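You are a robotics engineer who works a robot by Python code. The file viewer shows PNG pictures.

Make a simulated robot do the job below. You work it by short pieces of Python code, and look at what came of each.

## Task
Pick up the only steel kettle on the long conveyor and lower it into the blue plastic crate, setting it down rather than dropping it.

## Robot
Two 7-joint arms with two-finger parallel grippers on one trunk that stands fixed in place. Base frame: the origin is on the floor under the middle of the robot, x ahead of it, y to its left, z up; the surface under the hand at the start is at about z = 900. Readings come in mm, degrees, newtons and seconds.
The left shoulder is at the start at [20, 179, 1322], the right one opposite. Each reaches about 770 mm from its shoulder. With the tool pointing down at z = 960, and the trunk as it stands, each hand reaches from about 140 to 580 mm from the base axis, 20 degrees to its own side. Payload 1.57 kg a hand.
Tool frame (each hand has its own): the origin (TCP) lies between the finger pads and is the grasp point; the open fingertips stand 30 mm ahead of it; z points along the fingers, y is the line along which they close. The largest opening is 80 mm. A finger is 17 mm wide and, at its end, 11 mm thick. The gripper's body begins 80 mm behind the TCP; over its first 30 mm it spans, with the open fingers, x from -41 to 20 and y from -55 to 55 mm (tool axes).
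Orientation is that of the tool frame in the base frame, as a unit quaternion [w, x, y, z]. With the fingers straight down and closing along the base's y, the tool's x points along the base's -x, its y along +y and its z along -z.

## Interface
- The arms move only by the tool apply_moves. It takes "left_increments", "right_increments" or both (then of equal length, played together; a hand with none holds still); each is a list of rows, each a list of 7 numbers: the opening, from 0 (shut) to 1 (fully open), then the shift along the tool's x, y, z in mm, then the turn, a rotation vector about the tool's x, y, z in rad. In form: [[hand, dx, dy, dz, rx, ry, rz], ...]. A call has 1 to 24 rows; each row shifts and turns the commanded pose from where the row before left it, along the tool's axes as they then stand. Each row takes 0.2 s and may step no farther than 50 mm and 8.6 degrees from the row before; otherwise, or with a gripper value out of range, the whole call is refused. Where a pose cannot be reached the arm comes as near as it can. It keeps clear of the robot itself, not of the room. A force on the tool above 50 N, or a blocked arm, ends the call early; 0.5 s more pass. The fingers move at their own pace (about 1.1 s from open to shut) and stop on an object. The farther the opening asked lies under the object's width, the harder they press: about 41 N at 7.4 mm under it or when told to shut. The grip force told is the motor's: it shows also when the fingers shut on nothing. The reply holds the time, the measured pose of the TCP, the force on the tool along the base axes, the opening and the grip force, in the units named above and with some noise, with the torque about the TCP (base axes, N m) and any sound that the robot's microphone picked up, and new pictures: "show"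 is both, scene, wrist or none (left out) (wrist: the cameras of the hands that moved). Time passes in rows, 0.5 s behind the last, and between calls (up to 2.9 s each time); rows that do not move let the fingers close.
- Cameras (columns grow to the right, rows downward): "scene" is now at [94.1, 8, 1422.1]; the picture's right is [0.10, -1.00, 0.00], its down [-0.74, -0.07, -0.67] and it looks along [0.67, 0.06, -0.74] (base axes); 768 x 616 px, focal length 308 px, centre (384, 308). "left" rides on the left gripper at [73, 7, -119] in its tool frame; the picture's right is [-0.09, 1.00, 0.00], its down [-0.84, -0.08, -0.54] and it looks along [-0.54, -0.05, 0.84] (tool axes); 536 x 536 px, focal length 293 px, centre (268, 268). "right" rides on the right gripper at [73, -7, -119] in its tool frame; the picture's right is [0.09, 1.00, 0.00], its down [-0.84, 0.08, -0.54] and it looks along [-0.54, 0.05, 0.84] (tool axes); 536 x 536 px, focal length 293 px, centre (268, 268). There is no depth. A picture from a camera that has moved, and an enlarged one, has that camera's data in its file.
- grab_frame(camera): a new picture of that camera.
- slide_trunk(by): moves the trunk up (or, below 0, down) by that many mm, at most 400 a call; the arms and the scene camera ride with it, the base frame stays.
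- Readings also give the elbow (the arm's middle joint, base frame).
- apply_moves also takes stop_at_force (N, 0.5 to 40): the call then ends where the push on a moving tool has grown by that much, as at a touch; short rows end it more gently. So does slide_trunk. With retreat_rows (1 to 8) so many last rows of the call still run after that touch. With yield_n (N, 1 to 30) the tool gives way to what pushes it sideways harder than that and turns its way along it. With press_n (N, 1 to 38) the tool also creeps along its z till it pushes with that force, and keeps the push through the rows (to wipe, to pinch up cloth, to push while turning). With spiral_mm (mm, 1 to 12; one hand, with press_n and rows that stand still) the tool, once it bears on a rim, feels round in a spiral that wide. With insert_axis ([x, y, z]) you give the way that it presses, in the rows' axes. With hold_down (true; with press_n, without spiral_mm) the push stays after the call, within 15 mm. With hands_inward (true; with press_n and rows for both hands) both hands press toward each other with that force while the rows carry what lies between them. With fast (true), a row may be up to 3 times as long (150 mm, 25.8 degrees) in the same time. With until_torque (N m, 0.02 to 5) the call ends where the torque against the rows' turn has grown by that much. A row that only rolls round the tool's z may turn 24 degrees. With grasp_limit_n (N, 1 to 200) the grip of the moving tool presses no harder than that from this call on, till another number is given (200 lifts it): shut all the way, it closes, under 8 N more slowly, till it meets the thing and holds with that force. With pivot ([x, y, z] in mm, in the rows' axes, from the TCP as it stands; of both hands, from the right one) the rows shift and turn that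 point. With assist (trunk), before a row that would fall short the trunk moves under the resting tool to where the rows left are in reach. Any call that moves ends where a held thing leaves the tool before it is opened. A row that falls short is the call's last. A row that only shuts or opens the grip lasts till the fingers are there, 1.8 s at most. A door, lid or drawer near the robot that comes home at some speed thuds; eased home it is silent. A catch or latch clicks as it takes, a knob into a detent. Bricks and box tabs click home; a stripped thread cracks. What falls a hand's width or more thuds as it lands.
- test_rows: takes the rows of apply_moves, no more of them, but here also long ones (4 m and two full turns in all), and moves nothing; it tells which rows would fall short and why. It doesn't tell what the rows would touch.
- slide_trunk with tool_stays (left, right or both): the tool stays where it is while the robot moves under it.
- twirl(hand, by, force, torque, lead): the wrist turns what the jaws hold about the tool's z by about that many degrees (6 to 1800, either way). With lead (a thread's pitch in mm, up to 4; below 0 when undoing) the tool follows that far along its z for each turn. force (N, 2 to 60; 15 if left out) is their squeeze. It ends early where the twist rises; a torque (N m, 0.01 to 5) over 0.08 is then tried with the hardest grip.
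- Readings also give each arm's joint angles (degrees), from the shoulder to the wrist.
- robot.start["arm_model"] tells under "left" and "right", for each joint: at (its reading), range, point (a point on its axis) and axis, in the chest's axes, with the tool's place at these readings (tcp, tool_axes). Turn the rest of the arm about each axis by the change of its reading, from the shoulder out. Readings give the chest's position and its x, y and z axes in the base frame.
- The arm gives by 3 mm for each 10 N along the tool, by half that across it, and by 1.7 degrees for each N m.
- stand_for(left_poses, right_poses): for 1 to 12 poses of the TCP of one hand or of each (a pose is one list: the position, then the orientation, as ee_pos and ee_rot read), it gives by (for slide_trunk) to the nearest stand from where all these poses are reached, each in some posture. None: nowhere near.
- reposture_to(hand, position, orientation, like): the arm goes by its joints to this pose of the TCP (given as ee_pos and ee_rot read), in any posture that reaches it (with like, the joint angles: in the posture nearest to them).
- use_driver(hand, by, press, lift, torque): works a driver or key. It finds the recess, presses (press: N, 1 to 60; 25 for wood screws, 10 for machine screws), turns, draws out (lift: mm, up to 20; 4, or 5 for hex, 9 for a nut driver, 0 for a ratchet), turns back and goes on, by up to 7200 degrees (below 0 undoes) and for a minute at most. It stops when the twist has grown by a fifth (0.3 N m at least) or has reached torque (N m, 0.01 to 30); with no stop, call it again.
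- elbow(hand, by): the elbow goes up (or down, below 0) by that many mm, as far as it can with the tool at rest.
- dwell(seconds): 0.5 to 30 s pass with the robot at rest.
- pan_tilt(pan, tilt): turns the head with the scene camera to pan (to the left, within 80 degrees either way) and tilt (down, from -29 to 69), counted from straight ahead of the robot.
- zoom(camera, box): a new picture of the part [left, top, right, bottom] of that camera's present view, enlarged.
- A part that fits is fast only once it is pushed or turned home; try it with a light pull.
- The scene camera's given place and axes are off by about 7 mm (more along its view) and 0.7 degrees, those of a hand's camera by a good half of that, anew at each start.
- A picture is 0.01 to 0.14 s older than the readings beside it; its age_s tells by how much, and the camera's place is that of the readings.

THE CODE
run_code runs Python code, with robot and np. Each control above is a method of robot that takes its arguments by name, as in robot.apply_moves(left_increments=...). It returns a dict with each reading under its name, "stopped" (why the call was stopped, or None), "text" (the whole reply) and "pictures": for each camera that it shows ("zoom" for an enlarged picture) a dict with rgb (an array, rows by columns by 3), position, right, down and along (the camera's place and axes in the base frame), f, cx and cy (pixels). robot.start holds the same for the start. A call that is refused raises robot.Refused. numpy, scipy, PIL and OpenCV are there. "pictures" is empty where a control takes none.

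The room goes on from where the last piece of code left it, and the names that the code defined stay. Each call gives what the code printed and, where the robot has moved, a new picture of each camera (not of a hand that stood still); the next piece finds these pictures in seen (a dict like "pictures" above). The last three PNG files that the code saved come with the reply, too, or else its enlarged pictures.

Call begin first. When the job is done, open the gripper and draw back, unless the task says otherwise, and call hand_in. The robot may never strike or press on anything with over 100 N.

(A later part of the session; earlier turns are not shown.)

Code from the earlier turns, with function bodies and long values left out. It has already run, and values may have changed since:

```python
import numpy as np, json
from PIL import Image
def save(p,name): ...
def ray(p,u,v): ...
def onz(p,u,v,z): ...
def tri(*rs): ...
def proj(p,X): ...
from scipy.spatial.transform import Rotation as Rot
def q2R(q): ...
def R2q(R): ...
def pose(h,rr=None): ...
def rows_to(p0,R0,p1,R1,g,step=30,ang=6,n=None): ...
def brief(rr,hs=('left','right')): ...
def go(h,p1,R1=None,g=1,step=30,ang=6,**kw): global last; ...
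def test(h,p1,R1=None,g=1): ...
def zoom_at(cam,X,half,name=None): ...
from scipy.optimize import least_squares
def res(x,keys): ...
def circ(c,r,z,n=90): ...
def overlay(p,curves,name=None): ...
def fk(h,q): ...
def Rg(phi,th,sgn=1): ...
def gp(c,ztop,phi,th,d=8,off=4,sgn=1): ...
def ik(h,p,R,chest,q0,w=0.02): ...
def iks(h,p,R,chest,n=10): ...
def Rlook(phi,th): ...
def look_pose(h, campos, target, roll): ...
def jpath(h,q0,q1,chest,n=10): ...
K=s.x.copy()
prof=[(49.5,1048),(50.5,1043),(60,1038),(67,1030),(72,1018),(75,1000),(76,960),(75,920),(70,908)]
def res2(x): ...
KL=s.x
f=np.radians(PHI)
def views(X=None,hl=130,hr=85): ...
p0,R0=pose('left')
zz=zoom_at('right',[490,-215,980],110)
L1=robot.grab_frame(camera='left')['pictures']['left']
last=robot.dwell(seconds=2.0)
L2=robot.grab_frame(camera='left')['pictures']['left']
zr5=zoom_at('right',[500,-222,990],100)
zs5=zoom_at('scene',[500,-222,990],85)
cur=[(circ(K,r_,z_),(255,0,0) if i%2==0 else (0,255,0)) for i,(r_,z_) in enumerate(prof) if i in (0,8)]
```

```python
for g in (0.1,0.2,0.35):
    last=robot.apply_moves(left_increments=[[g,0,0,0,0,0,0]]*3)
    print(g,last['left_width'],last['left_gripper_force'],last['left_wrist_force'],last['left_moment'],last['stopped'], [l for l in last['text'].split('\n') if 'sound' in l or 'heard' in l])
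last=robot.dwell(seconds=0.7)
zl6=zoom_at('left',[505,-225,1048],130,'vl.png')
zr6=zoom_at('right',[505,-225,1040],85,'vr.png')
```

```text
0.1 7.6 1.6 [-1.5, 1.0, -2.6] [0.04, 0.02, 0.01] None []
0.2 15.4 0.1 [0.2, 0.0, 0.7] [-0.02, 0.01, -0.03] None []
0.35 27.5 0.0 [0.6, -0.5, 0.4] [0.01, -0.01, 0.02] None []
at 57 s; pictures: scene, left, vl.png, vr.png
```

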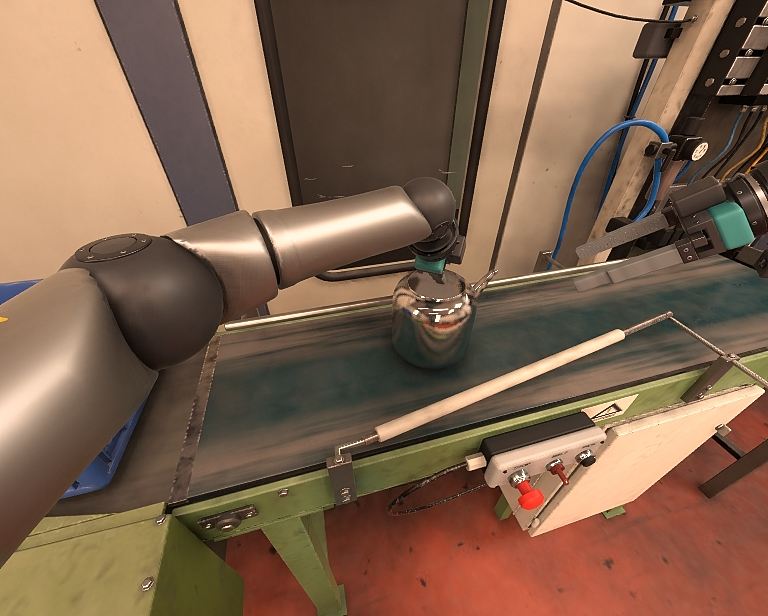

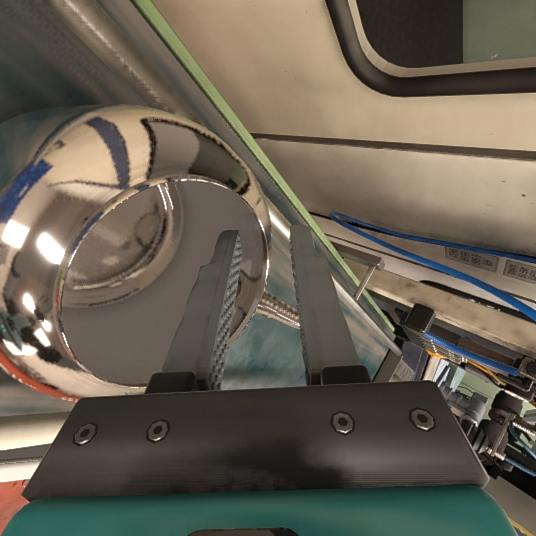

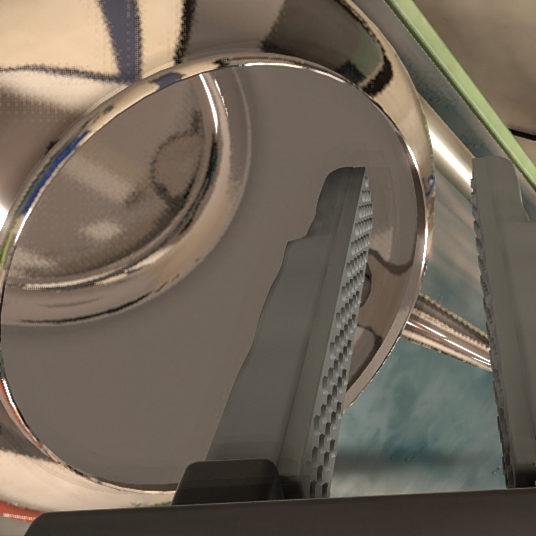

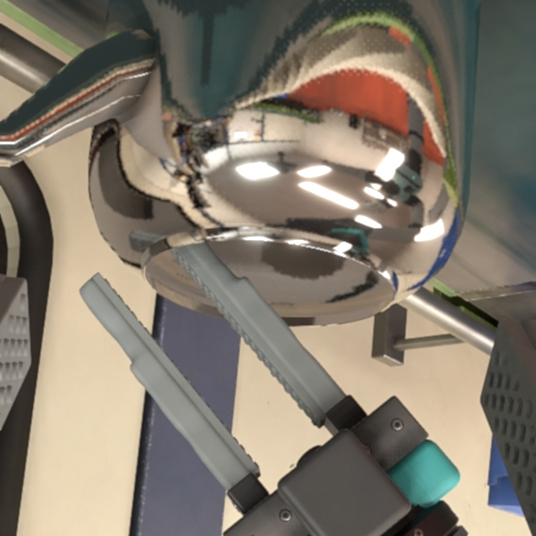

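```python
def fitrim(p,pts,x0):
    s=least_squares(lambda x:[np.hypot(*(onz(p,u,v,x[2])[:2]-x[:2]))-49 for u,v in pts],x0);return s.x,np.round(s.fun,1)
x,e=fitrim(zl6,[(260,63),(345,82),(405,147),(425,240),(405,320),(150,488),(55,455),(3,370),(10,260),(70,152),(150,92)],KL);print(x.round(1),e)
K2=x-(KL-K[:3]);print(K2)
pl,Rl=pose('left')
lip=np.array([K2[0]+49*np.cos(f),K2[1]+49*np.sin(f),K2[2]])
lt=Rl.T@(lip-pl);print('lip in tool',lt)
overlay(zr6,[(circ(K2,49,K2[2]),(0,255,0))],'o2.png')
d=np.array([lt[0],lt[1]-1.5,lt[2]-5]);print(d)
print(robot.test_rows(left_increments=[[0.35,*map(float,d),0,0,0]])['text'])
```

```text
[ 500.  -228.7 1046.8] [-0.1 -0.1 -0.7  0.2  0.5 -0.5 -0.   0.1 -0.   0.4  0.1]
[ 501.58672293 -224.56891115 1046.80769152]
lip in tool [-0.83239399 -2.48780425 19.60928989]
[-0.83239399 -3.98780425 14.60928989]
every row is in reach
at 57 s; pictures: scene, o2.png
```

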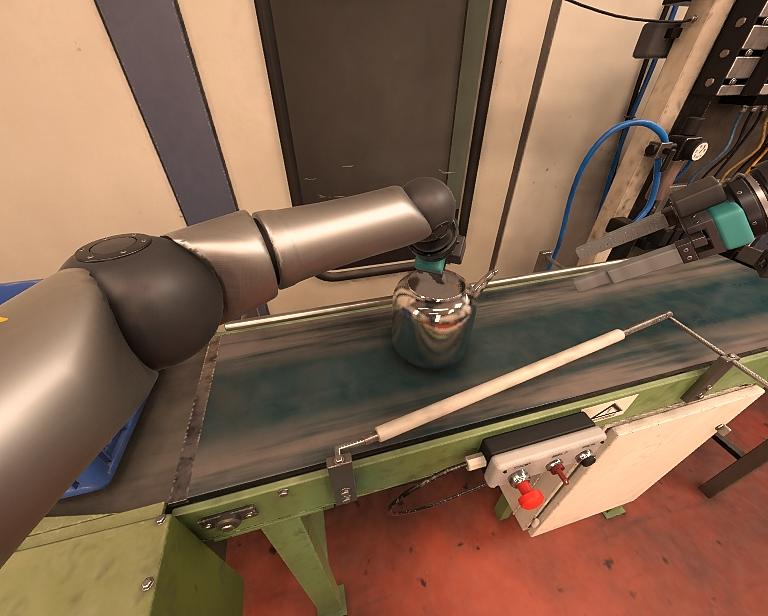

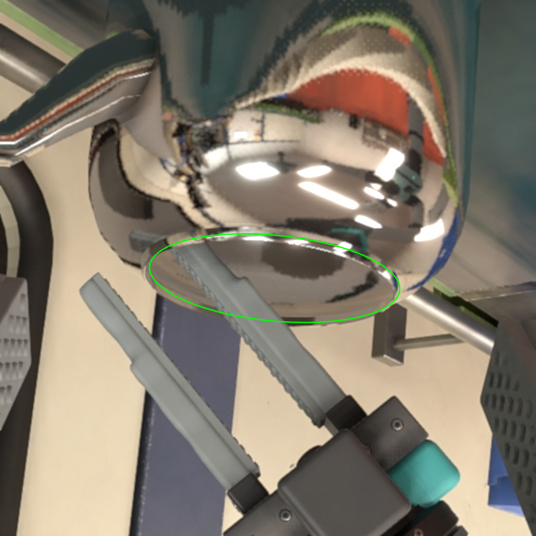

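```python
last=robot.apply_moves(left_increments=[[0.35,-0.2,-0.8,3.7,0,0,0]]*4,stop_at_force=4);brief(last,('left',))
La=robot.grab_frame(camera='left')['pictures']['left']
last=robot.apply_moves(left_increments=[[0,0,0,0,0,0,0]]*6);brief(last,('left',));print(last.get('left_mean force'))
Lb=robot.grab_frame(camera='left')['pictures']['left']
last=robot.dwell(seconds=1.5);brief(last,('left',));print(last.get('left_mean force'))
Lc=robot.grab_frame(camera='left')['pictures']['left']
Image.fromarray(np.hstack([p['rgb'][80:480,:360] for p in (La,Lb,Lc)])).save('cmp.png')
a,b=views()
```

```text
t 58.7 stopped None
  left [537.2, -251.9, 1050.9] [0.339, 0.833, 0.406, 0.163] F [0.4, -1.3, -0.6] M [-0.01, -0.03, 0.0] w 27.5 g 0.0 J [86.9, -14.9, -90.2, 52.8, 61.3, -51.4, -50.8] elb [291.9, 76.4, 1208.3]
t 60.5 stopped None
  left [537.2, -252.9, 1050.8] [0.345, 0.831, 0.404, 0.165] F [1.9, -1.3, 2.7] M [-0.3, -0.23, -0.01] w 5.6 g 40.8 J [86.8, -14.6, -90.4, 53.5, 60.3, -50.7, -49.9] elb [292.8, 76.6, 1208.7]
[1.42, -1.1, 2.12]
t 62.0 stopped None
  left [537.2, -252.8, 1050.8] [0.346, 0.83, 0.404, 0.167] F [1.3, -1.0, 2.9] M [-0.28, -0.29, -0.03] w 5.6 g 40.8 J [86.8, -14.6, -90.4, 53.5, 60.3, -50.7, -49.9] elb [297.5, 79.0, 1208.0]
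[1.55, -1.49, 3.22]
at 62 s; pictures: scene, left, cmp.png, vl.png, vr.png
```

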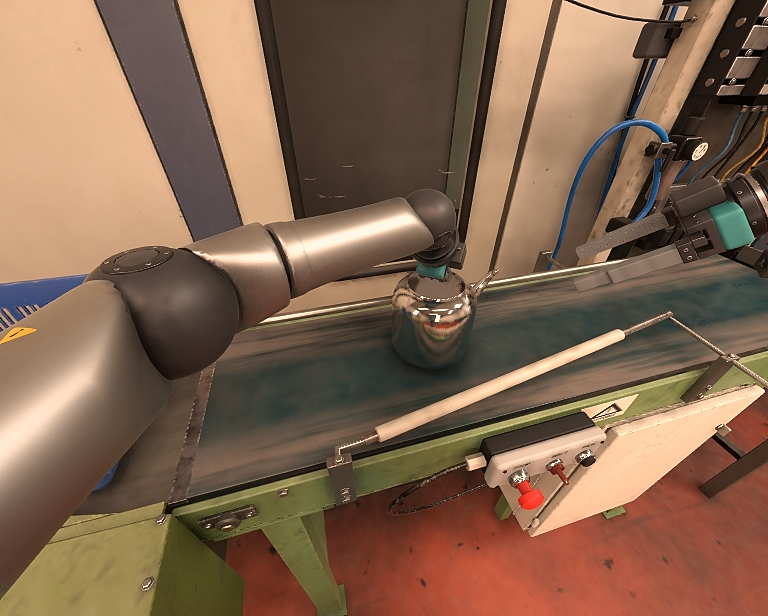

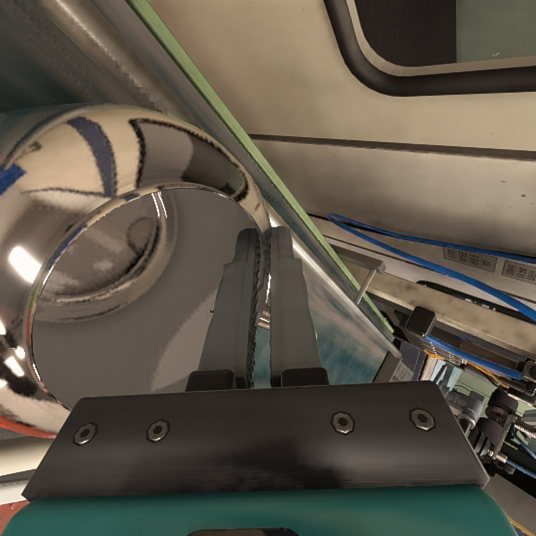

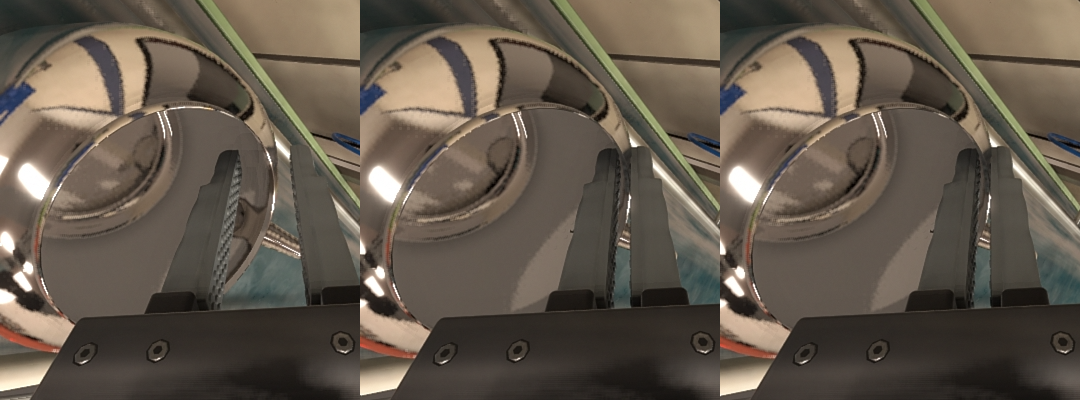

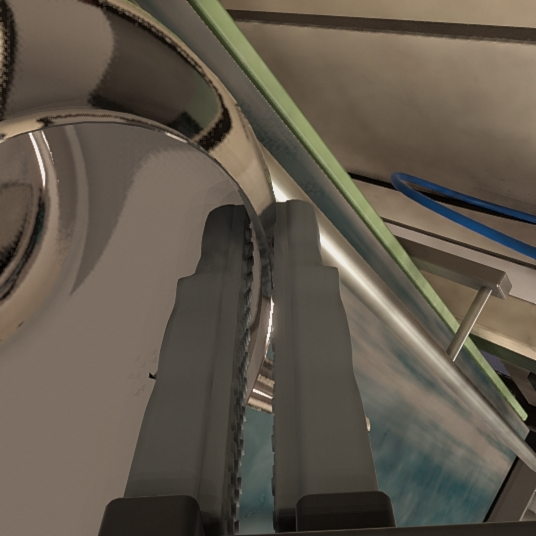

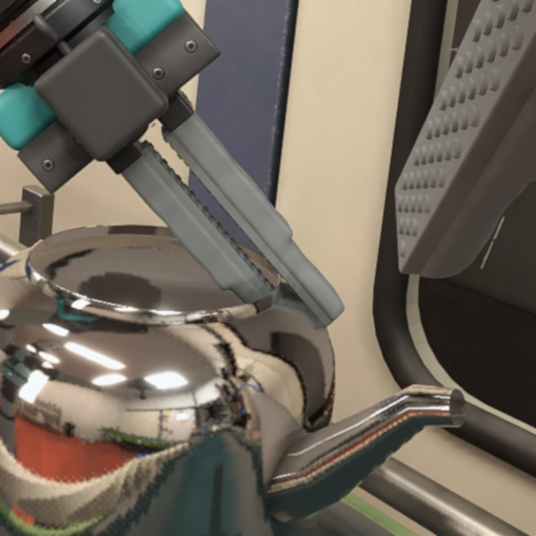

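```python
p0,R0=pose('left');pGrasp,RGrasp=p0.copy(),R0.copy()
def up(dv,n,g=0,**kw):
    global last
    R=pose('left')[1];d=R.T@np.array(dv,float)/n
    last=robot.apply_moves(left_increments=[[g,*map(float,d),0,0,0]]*n,**kw);brief(last,('left',));return last
up([0,0,8],4)
last=robot.dwell(seconds=1.0);brief(last,('left',));print(last.get('left_mean force'))
Ld=robot.grab_frame(camera='left')['pictures']['left']
Image.fromarray(np.hstack([p['rgb'][80:480,:360] for p in (Lc,Ld)])).save('cmp.png')
zz=zoom_at('right',[500,-225,985],110);Image.fromarray(zz['rgb'][::-1,::-1]).save('vr2.png')
```

```text
t 63.2 stopped None
  left [536.7, -251.8, 1055.8] [0.341, 0.833, 0.404, 0.165] F [-0.7, -0.2, -3.0] M [-0.12, -0.13, 0.01] w 5.3 g 41.0 J [87.5, -14.7, -89.8, 53.3, 61.2, -51.9, -50.7] elb [292.6, 77.9, 1210.6]
t 64.2 stopped None
  left [536.9, -251.9, 1055.9] [0.341, 0.832, 0.404, 0.166] F [0.9, 0.2, -2.3] M [-0.12, -0.14, -0.01] w 5.3 g 40.6 J [87.5, -14.7, -89.8, 53.4, 61.1, -51.8, -50.7] elb [292.6, 77.9, 1210.6]
[0.06, -0.07, -3.71]
at 64 s; pictures: scene, left, cmp.png, vr2.png
```

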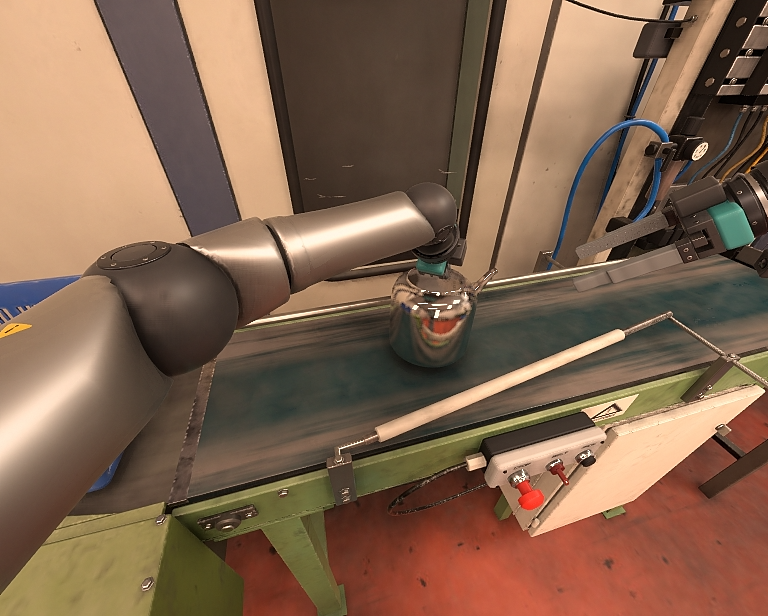

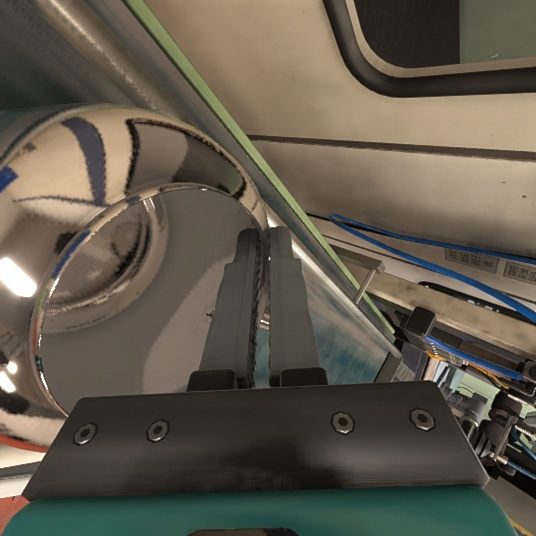

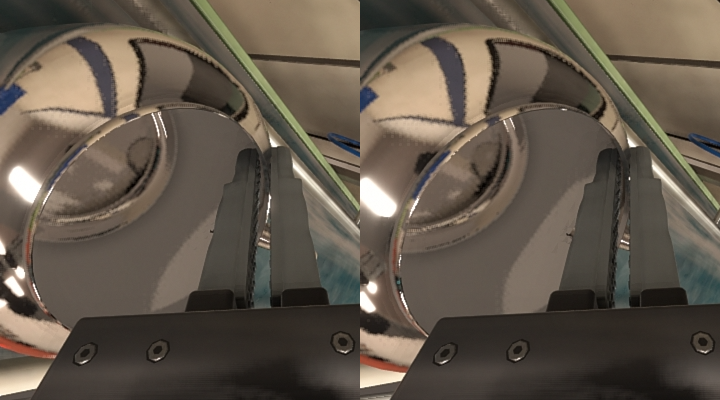

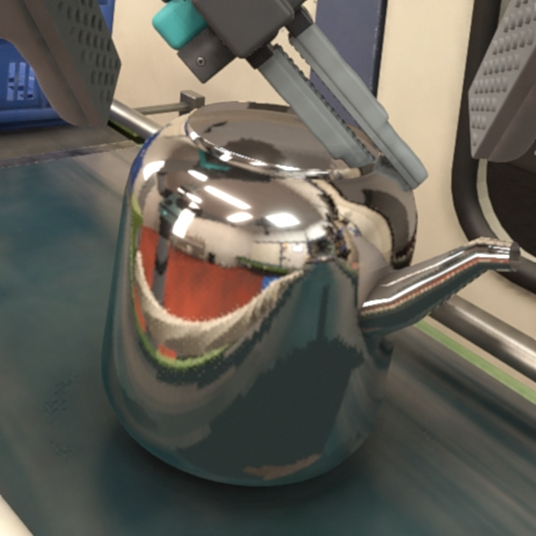

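```python
up([0,0,12],4)
Le=robot.grab_frame(camera='left')['pictures']['left']
last=robot.dwell(seconds=5.0);brief(last,('left',));print(last.get('left_mean force'))
Lf=robot.grab_frame(camera='left')['pictures']['left']
Image.fromarray(np.hstack([p['rgb'][80:480,:360] for p in (Ld,Le,Lf)])).save('cmp.png')
zl7=zoom_at('left',[500,-222,1070],135,'vl.png')
zr7=zoom_at('right',[500,-225,1000],110,'vr.png')
```

```text
t 65.2 stopped None
  left [536.1, -252.0, 1067.9] [0.34, 0.833, 0.404, 0.165] F [-0.4, 0.5, -3.9] M [-0.12, -0.16, 0.02] w 5.3 g 41.6 J [88.7, -14.7, -88.8, 53.6, 62.0, -53.0, -51.2] elb [295.4, 78.0, 1213.7]
t 70.2 stopped None
  left [536.0, -251.9, 1068.0] [0.342, 0.832, 0.405, 0.165] F [0.0, -1.0, -3.7] M [-0.08, -0.17, 0.01] w 5.3 g 41.2 J [88.7, -14.6, -88.8, 53.7, 61.9, -53.1, -51.1] elb [295.4, 78.0, 1213.7]
[-0.08, -0.04, -3.77]
at 70 s; pictures: scene, left, cmp.png, vl.png, vr.png
```

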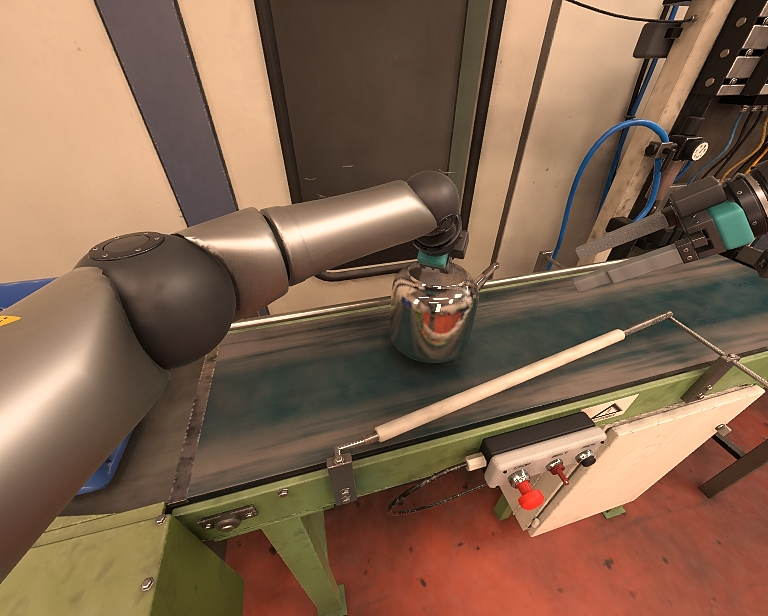

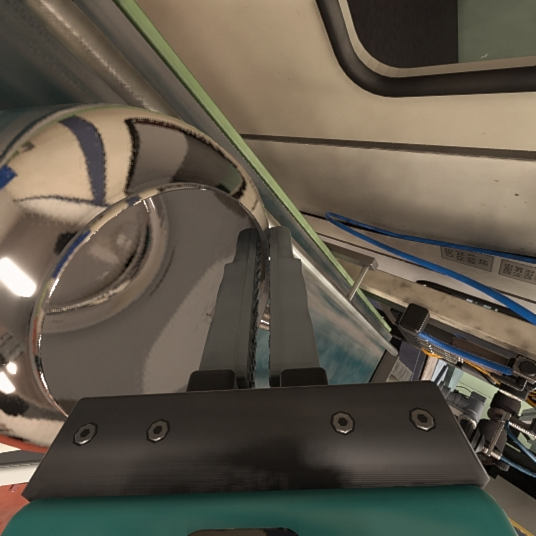

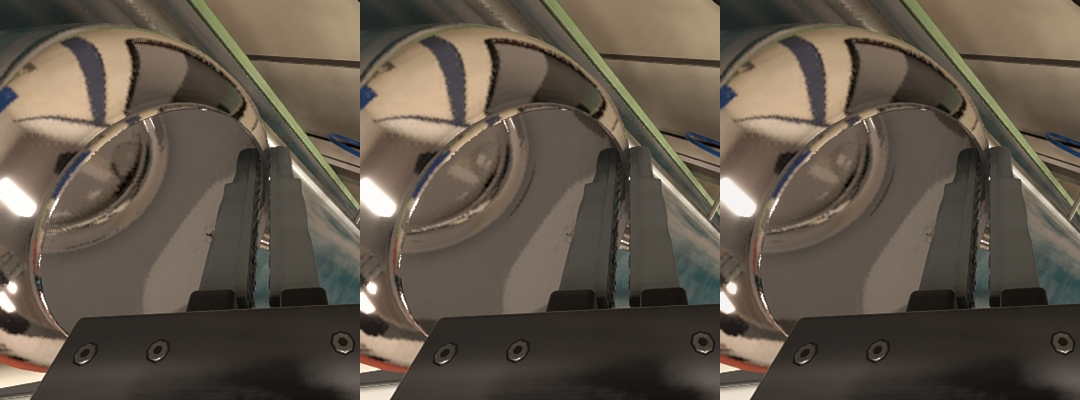

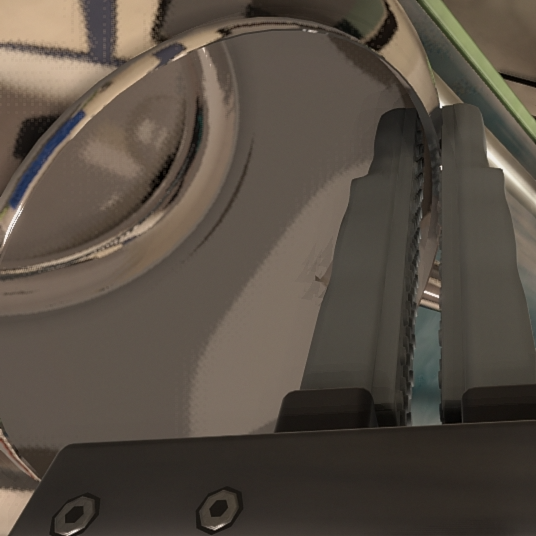

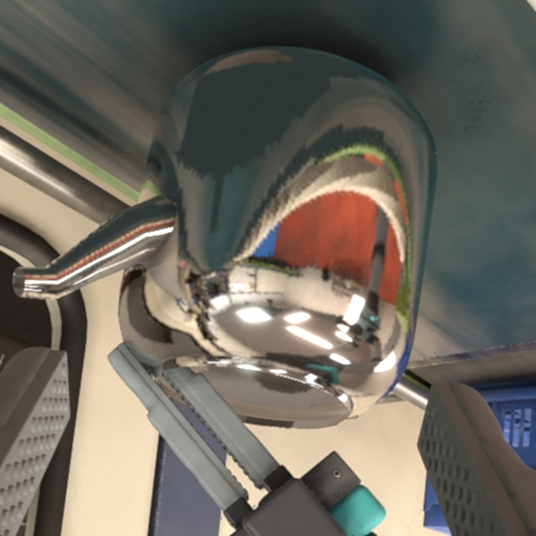

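```python
def fit3(obs,x0):
    def rs(x):
        n=np.array([x[3],x[4],1.]);n/=np.linalg.norm(n);out=[]
        for p,pts,off in obs:
            e1=np.cross(n,[1,0,0]);e1/=np.linalg.norm(e1);e2=np.cross(n,e1)
            a=np.linspace(0,2*np.pi,1440)
            C=x[:3]+off+49*(np.outer(np.cos(a),e1)+np.outer(np.sin(a),e2))
            for u,v in pts:
                o,d=ray(p,u,v);w=C-o;out.append(np.linalg.norm(w-np.outer(w@d,d),axis=1).min())
        return out
    s=least_squares(rs,x0,x_scale=[1,1,1,.02,.02],diff_step=None);return s.x,np.round(s.fun,1)
oL=(Lf,[(185,187),(130,204),(80,246),(42,320),(43,375),(66,412),(240,204),(262,240)],KL-K[:3])
oR=(zr7,[(152,374),(250,362),(358,408),(290,428),(200,360)],np.array([2.,-1.5,0]))
for obs in ([oL],[oL,oR]):
    x,e=fit3(obs,[500,-224,1070,0.08,-0.06]);print(x.round(3),e,np.degrees(np.arctan(np.hypot(x[3],x[4]))),np.degrees(np.arctan2(x[4],x[3])))
def model(c,n):
    n=n/np.linalg.norm(n);ax=np.cross([0,0,1],n);Rk=Rot.from_rotvec(ax/max(np.linalg.norm(ax),1e-9)*np.arccos(n[2])).as_matrix()
    return [((circ([0,0],r_,z_-1048)@Rk.T)+c,(255,0,0) if i%2==0 else (0,255,0)) for i,(r_,z_) in enumerate(prof) if i in (0,5,7,8)]
nk=np.array([x[3],x[4],1.]);nk/=np.linalg.norm(nk);ck=x[:3]
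overlay(zr7,model(ck+oR[2],nk),'o1.png')
overlay(zoom_at('scene',[500,-222,1000],85),model(ck,nk),'o2.png');
```

```text
[ 5.007590e+02 -2.235200e+02  1.066824e+03  6.900000e-02 -8.600000e-02] [0.1 0.1 0.1 0.1 0.  0.1 0.1 0. ] 6.294090089496101 -51.45700863209355
[ 5.000420e+02 -2.231620e+02  1.068685e+03  5.100000e-02 -7.000000e-02] [0.6 0.5 0.1 0.3 0.8 1.  0.  1.1 2.7 0.1 3.7 0.9 0.6] 4.936028117735472 -53.615989655890644
at 70 s; pictures: o1.png, o2.png
```

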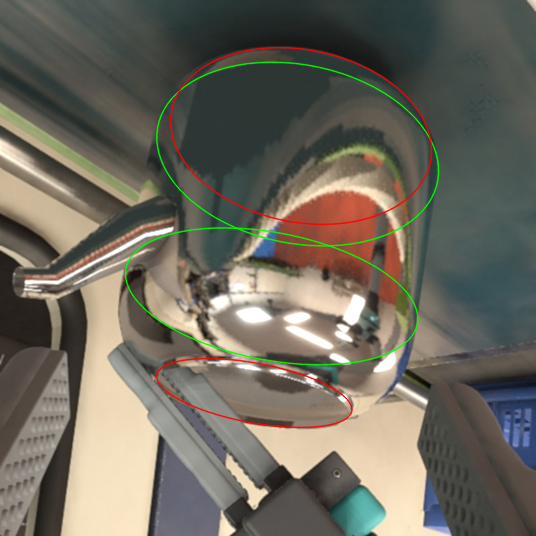

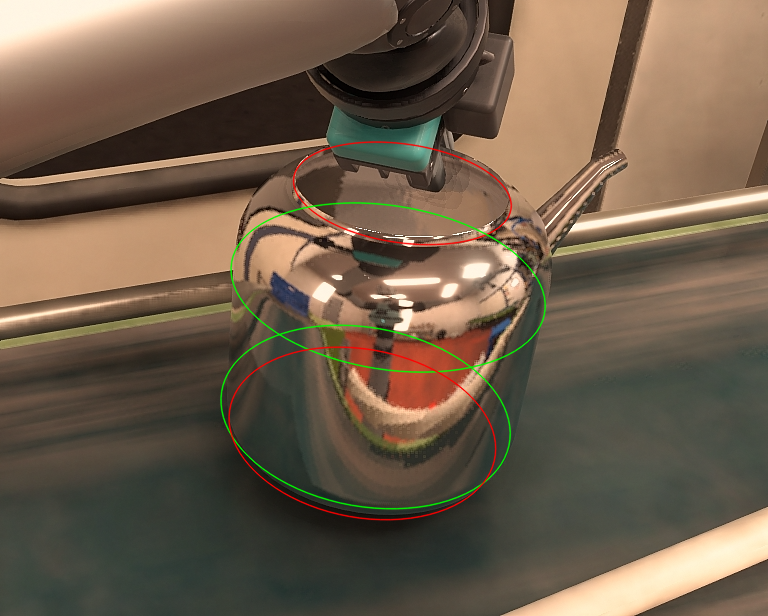

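```python
t_=np.radians(4.5);a_=np.radians(-46);nk=np.array([np.sin(t_)*np.cos(a_),np.sin(t_)*np.sin(a_),np.cos(t_)])
pl,Rl=pose('left');ck=np.array([500.3,-223.3,1068.])
c_t=Rl.T@(ck-pl);print(c_t)
ax=np.cross(nk,[0,0,1]);Rlev=Rot.from_rotvec(ax/np.linalg.norm(ax)*t_).as_matrix()@Rl
def kp(c,yaw):
    R=Rot.from_euler('z',yaw,degrees=True).as_matrix()@Rlev
    return np.array(c,float)-R@c_t,R
way=[kp([495,-215,1085],0),kp([490,70,1095],15),kp([490,70,1255],15),kp([515,470,1255],33),kp([515,470,1050],33)]
rows=[];p0,R0=pl,Rl
for p1,R1 in way:
    rows+=rows_to(p0,R0,p1,R1,0,n=4);p0,R0=p1,R1
t=robot.test_rows(left_increments=rows);print(t['text'])
def smooth(h,p1,R1,g,n,**kw):
    global last
    p0,R0=pose(h);rv=Rot.from_matrix(R0.T@R1).as_rotvec()
    w=np.sin(np.pi*(np.arange(n)+0.5)/n)**0.7;w/=w.sum();rows=[];R=R0.copy()
    for wi in w:
        rows.append([float(g),*map(float,R.T@((p1-p0)*wi)),*map(float,rv*wi)]);R=R@Rot.from_rotvec(rv*wi).as_matrix()
    last=robot.apply_moves(**{h+'_increments':rows},**kw);brief(last,(h,))
    if last['stopped']:print(last['text'])
    return last
if 'every row' in t['text']:
    smooth('left',*way[0],0,8)
    if not last['stopped']: smooth('left',*way[1],0,24)
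    last=robot.pan_tilt(pan=20,tilt=38)
    Lg=robot.grab_frame(camera='left')['pictures']['left']
    Image.fromarray(np.hstack([p['rgb'][80:480,:360] for p in (Lf,Lg)])).save('cmp.png')
```

```text
[  0.4413281  -32.55553867 -32.13085948]
every row is in reach
t 72.1 stopped None
  left [530.7, -243.6, 1091.0] [0.372, 0.818, 0.402, 0.175] F [-0.5, 0.5, -4.0] M [-0.09, -0.09, 0.01] w 5.3 g 41.7 J [90.9, -9.3, -89.8, 63.7, 58.4, -52.1, -43.5] elb [304.3, 104.0, 1225.4]
t 77.4 stopped None
  left [531.8, 51.6, 1098.1] [0.351, 0.758, 0.503, 0.225] F [0.2, 0.5, -4.3] M [-0.03, -0.12, 0.0] w 5.3 g 40.9 J [93.0, 41.9, -90.9, 109.0, 54.1, -56.7, -34.1] elb [252.1, 351.7, 1232.6]
at 79 s; pictures: scene, left, cmp.png
```

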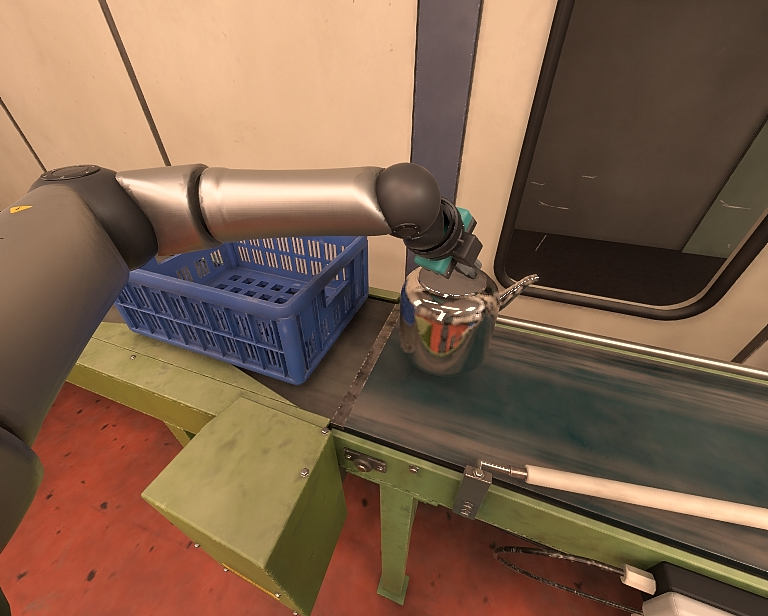

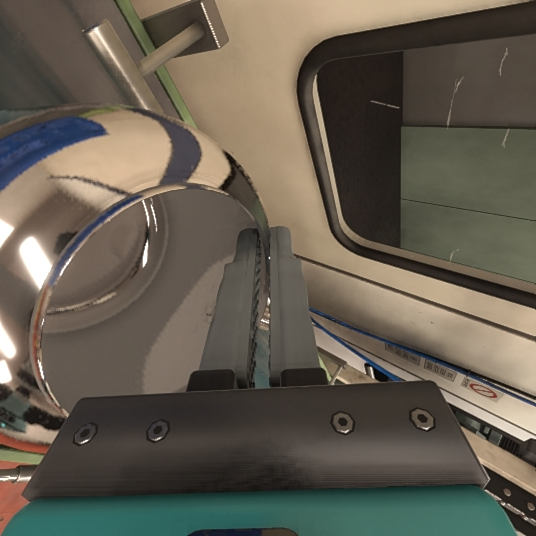

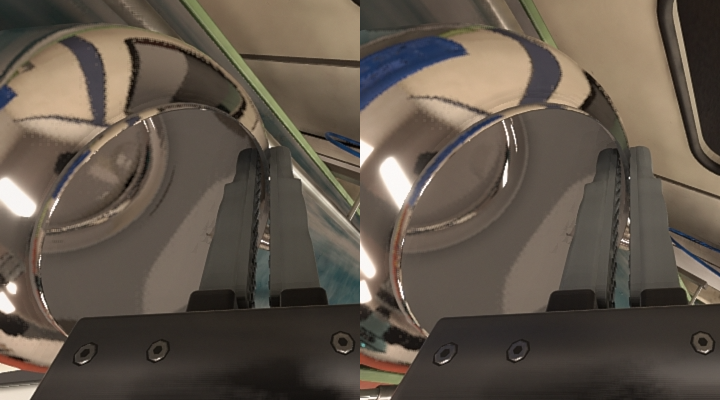

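```python
smooth('left',*way[2],0,18)
last=robot.pan_tilt(pan=30,tilt=32)
S=last['pictures']['scene']
pl,Rl=pose('left');cc=pl+Rl@c_t;print(cc)
crate=np.array([[371,276,1060],[672,274,1060],[675,682,1060],[375,690,1060],[371,276,1060.]])
overlay(S,model(cc,np.array([0,1e-4,1.]))+[(crate,(255,255,0))],'o1.png');
```

```text
t 82.6 stopped None
  left [532.6, 50.9, 1257.9] [0.351, 0.758, 0.503, 0.225] F [-0.4, 0.5, -3.2] M [-0.06, -0.15, 0.01] w 5.3 g 41.2 J [109.9, 37.4, -82.5, 97.8, 77.2, -68.7, -47.2] elb [253.9, 331.8, 1310.2]
[ 490.74390885   69.31079467 1253.91304327]
at 84 s; pictures: scene, left, o1.png
```

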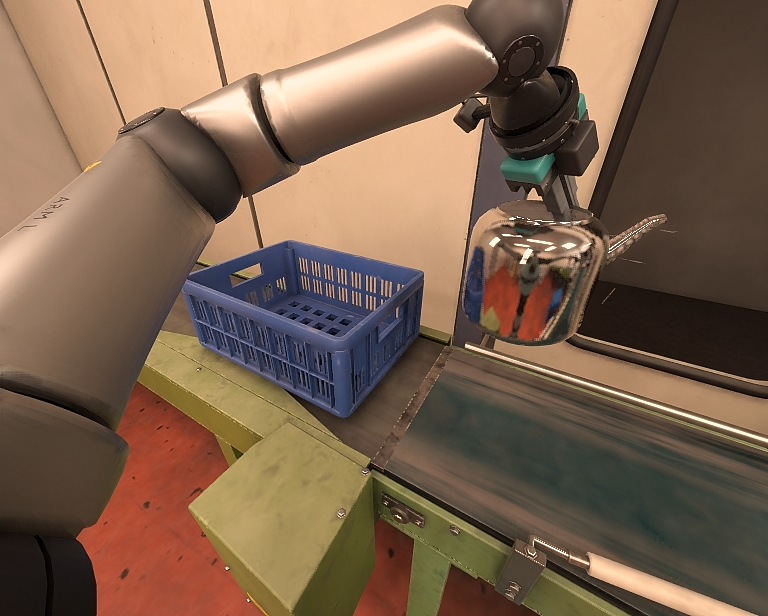

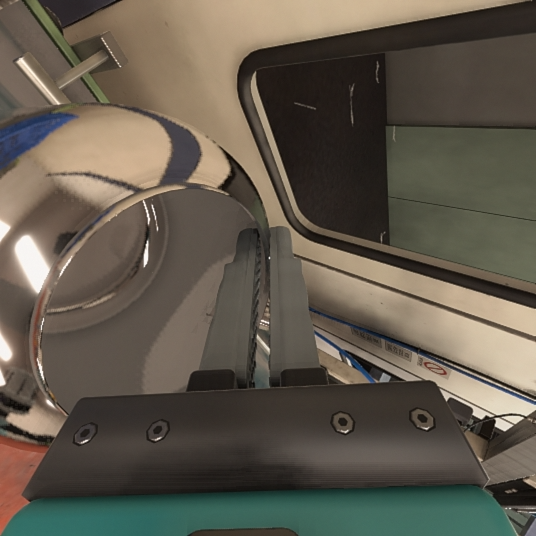

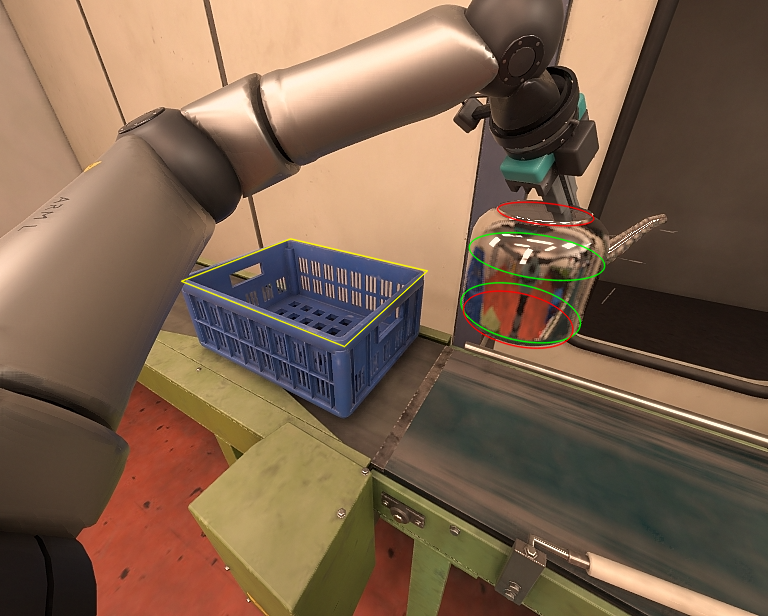

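```python
smooth('left',*kp([505,290,1257],22),0,22)
if not last['stopped']: smooth('left',*kp([512,475,1250],28),0,20)
last=robot.pan_tilt(pan=45,tilt=28)
S=last['pictures']['scene']
pl,Rl=pose('left');cc=pl+Rl@c_t;print(cc)
overlay(S,model(cc,np.array([0,1e-4,1.]))+[(crate,(255,255,0)),(circ(cc,76,1060),(0,255,255))],'o1.png');
```

```text
t 88.4 stopped None
  left [548.6, 278.7, 1261.7] [0.338, 0.725, 0.548, 0.245] F [-0.1, -0.1, -3.2] M [-0.03, -0.17, 0.02] w 5.3 g 40.8 J [107.9, 61.3, -79.7, 88.8, 88.0, -67.9, -76.0] elb [175.1, 419.7, 1277.2]
t 92.9 stopped None
  left [556.7, 464.4, 1252.7] [0.319, 0.697, 0.587, 0.259] F [1.3, -0.3, -3.4] M [0.0, -0.12, -0.01] w 5.3 g 40.8 J [106.7, 62.6, -76.4, 54.4, 95.3, -71.5, -108.5] elb [170.7, 427.6, 1276.3]
[ 511.74879779  472.8279885  1249.77131492]
at 94 s; pictures: scene, left, o1.png
```

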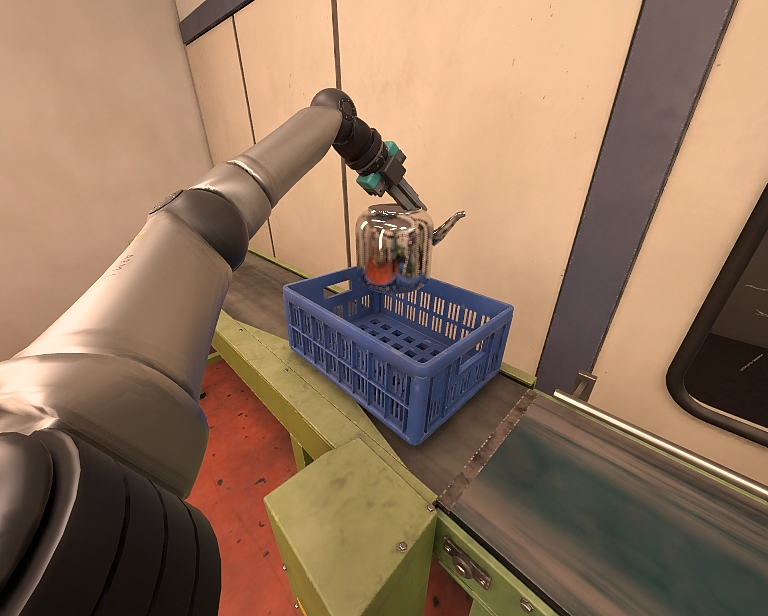

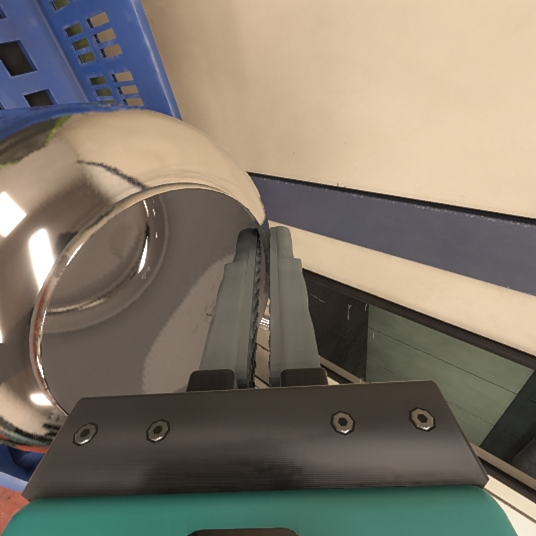

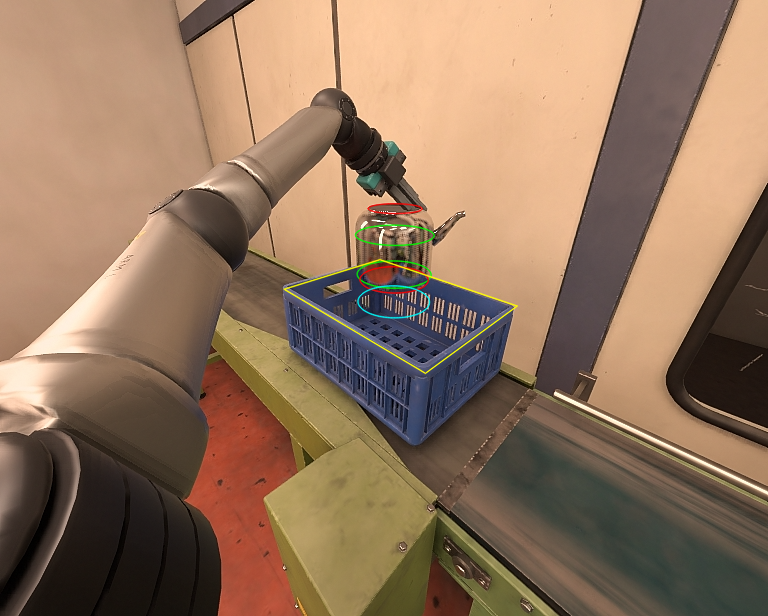

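```python
p1,R1=kp([514,475,1095],28)
smooth('left',p1,R1,0,20,stop_at_force=4)
last=robot.dwell(seconds=0.6);print(last.get('left_mean force'))
zs8=zoom_at('scene',[514,475,1030],135,'vs.png')
```

```text
t 101.0 stopped None
  left [558.7, 467.9, 1100.0] [0.323, 0.695, 0.586, 0.264] F [-0.3, -0.4, -4.1] M [0.02, -0.14, 0.03] w 5.3 g 41.1 J [83.7, 71.8, -78.3, 67.6, 101.8, -47.3, -110.1] elb [139.1, 446.3, 1219.5]
[0.25, 0.23, -4.1]
at 102 s; pictures: scene, left, vs.png
```

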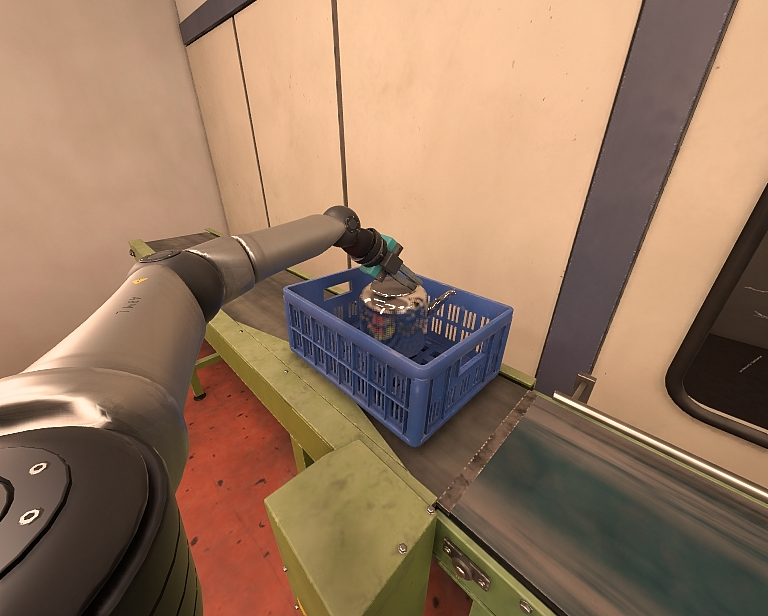

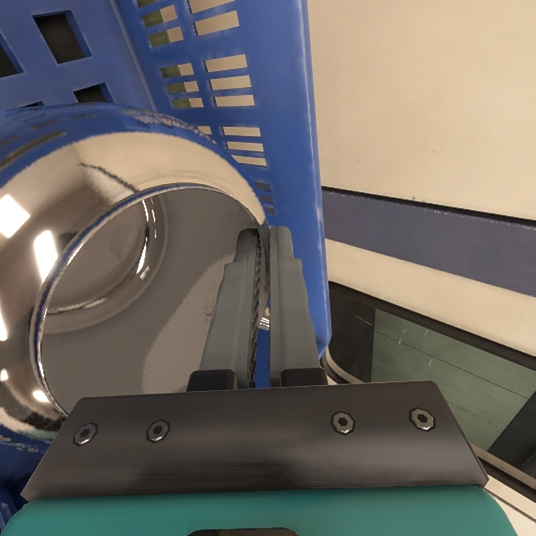

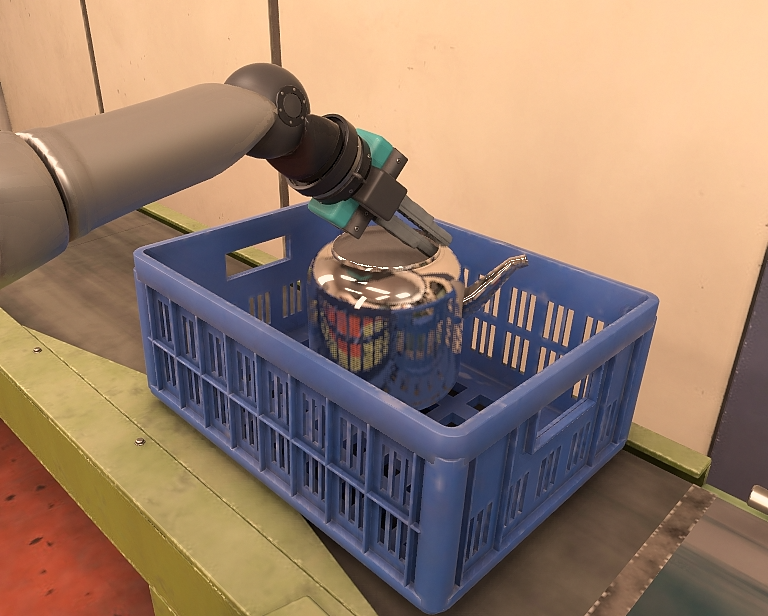

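```python
up([0,0,-48],24,stop_at_force=3)
print(last['text'].split('\n')[0:2],[l for l in last['text'].split('\n') if 'sound' in l])
last=robot.dwell(seconds=0.8);brief(last,('left',));print(last.get('left_mean force'))
zs8=zoom_at('scene',[514,475,1030],135,'vs.png')
```

```text
t 105.6 stopped stopped in row 17 (left hand): the force on the tool changed by as much as was asked; the commanded pose now lies on the row's line, as far along as the tool got
  left [560.1, 467.2, 1070.3] [0.322, 0.695, 0.586, 0.264] F [0.7, 1.2, -2.6] M [-0.02, -0.07, 0.02] w 5.3 g 41.1 J [79.4, 71.5, -78.3, 67.3, 103.0, -43.3, -111.6] elb [140.9, 447.4, 1209.8]
['clock: 105.6', 'left_ee_pos: [560.1, 467.2, 1070.3]'] []
t 106.4 stopped None
  left [559.3, 468.1, 1070.9] [0.323, 0.695, 0.586, 0.264] F [-0.2, -0.7, -5.0] M [-0.01, -0.14, 0.0] w 5.3 g 41.5 J [79.3, 71.6, -78.2, 67.3, 103.2, -43.2, -111.8] elb [136.7, 448.5, 1208.8]
[-0.14, 0.19, -3.32]
at 106 s; pictures: scene, left, vs.png
```

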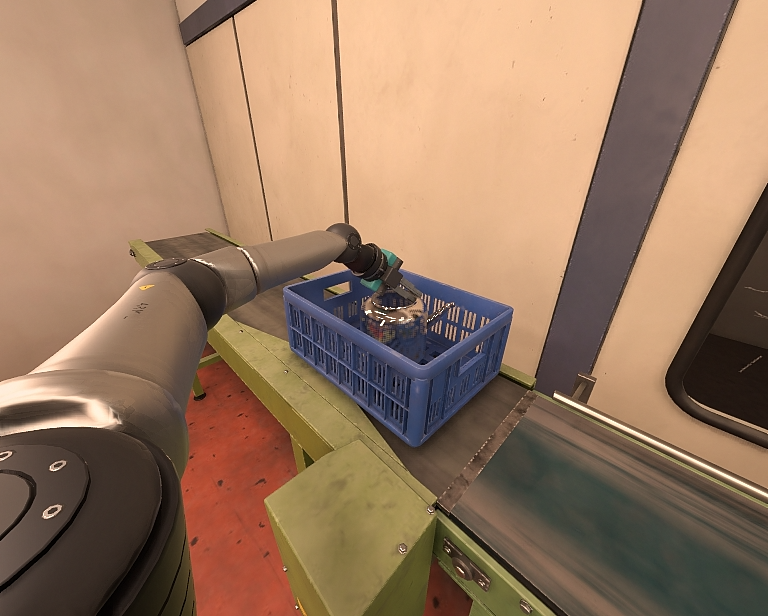

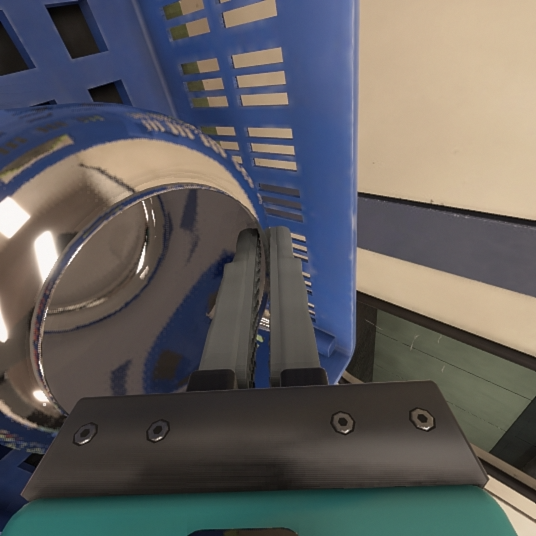

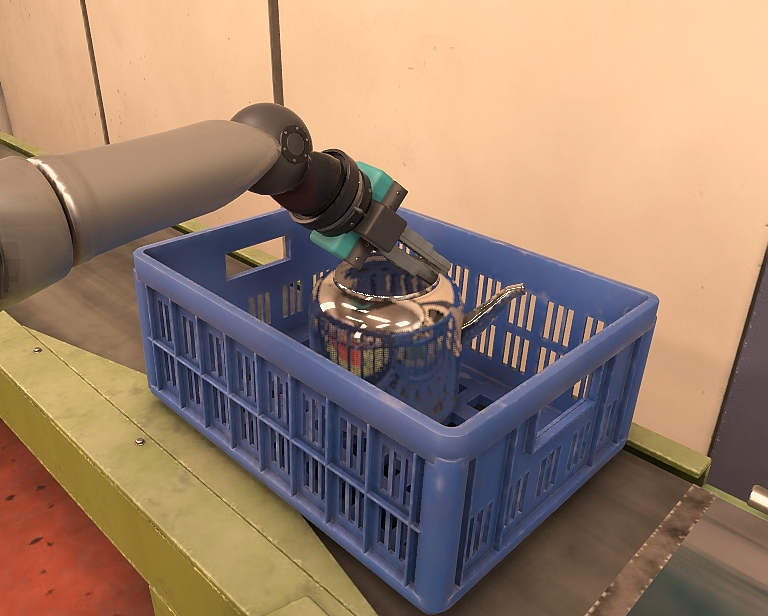

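```python
for i in range(8):
    R=pose('left')[1];d=R.T@np.array([0,0,-1.2])
    last=robot.apply_moves(left_increments=[[0,*map(float,d),0,0,0]]+[[0,0,0,0,0,0,0]]*4)
    mf=last.get('left_mean force');print(last['left_ee_pos'],mf,last['left_moment'],last['left_width'],last['stopped'])
    if mf[2]>0.0 or last['stopped']: break
last=robot.dwell(seconds=0.8);brief(last,('left',));print(last.get('left_mean force'))
```

```text
[559.2, 468.0, 1070.6] [0.7, -0.34, -1.59] [-0.01, -0.02, -0.01] 5.3 None
[561.0, 466.9, 1069.9] [1.49, -0.51, 0.44] [0.07, 0.05, 0.02] 5.3 None
t 109.3 stopped None
  left [560.8, 467.0, 1069.7] [0.32, 0.696, 0.586, 0.264] F [2.1, -0.7, 1.4] M [0.08, 0.04, 0.01] w 5.3 g 40.8 J [79.3, 71.3, -78.2, 67.0, 103.0, -43.4, -111.8] elb [139.0, 445.9, 1207.7]
[1.89, -0.63, 1.18]
at 109 s; pictures: scene
```

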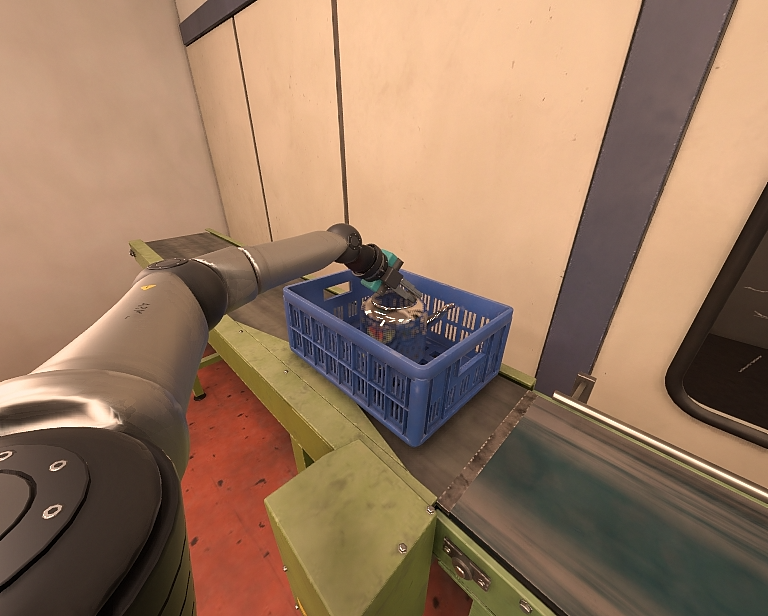

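```python
Lh=robot.grab_frame(camera='left')['pictures']['left']
for g in (0.11,0.22,0.4):
    last=robot.apply_moves(left_increments=[[g,0,0,0,0,0,0]]*3)
    print(g,last['left_width'],last['left_gripper_force'],last['left_mean force'],last['left_moment'],last['stopped'], [l for l in last['text'].split('\n') if 'sound' in l or 'heard' in l])
last=robot.dwell(seconds=0.7)
Li=robot.grab_frame(camera='left')['pictures']['left']
Image.fromarray(np.hstack([p['rgb'][80:480,:360] for p in (Lh,Li)])).save('cmp.png')
print(robot.test_rows(left_increments=[[0.4,0,0,-10,0,0,0]]*8)['text'])
```

```text
0.11 8.5 0.0 [-0.15, -0.07, -0.72] [0.03, -0.04, -0.01] None []
0.22 17.2 0.0 [0.19, -0.18, -0.11] [-0.03, 0.0, -0.02] None []
0.4 32.6 0.1 [0.09, 0.05, 0.31] [0.02, 0.01, 0.0] None []
every row is in reach
at 114 s; pictures: scene, left, cmp.png
```

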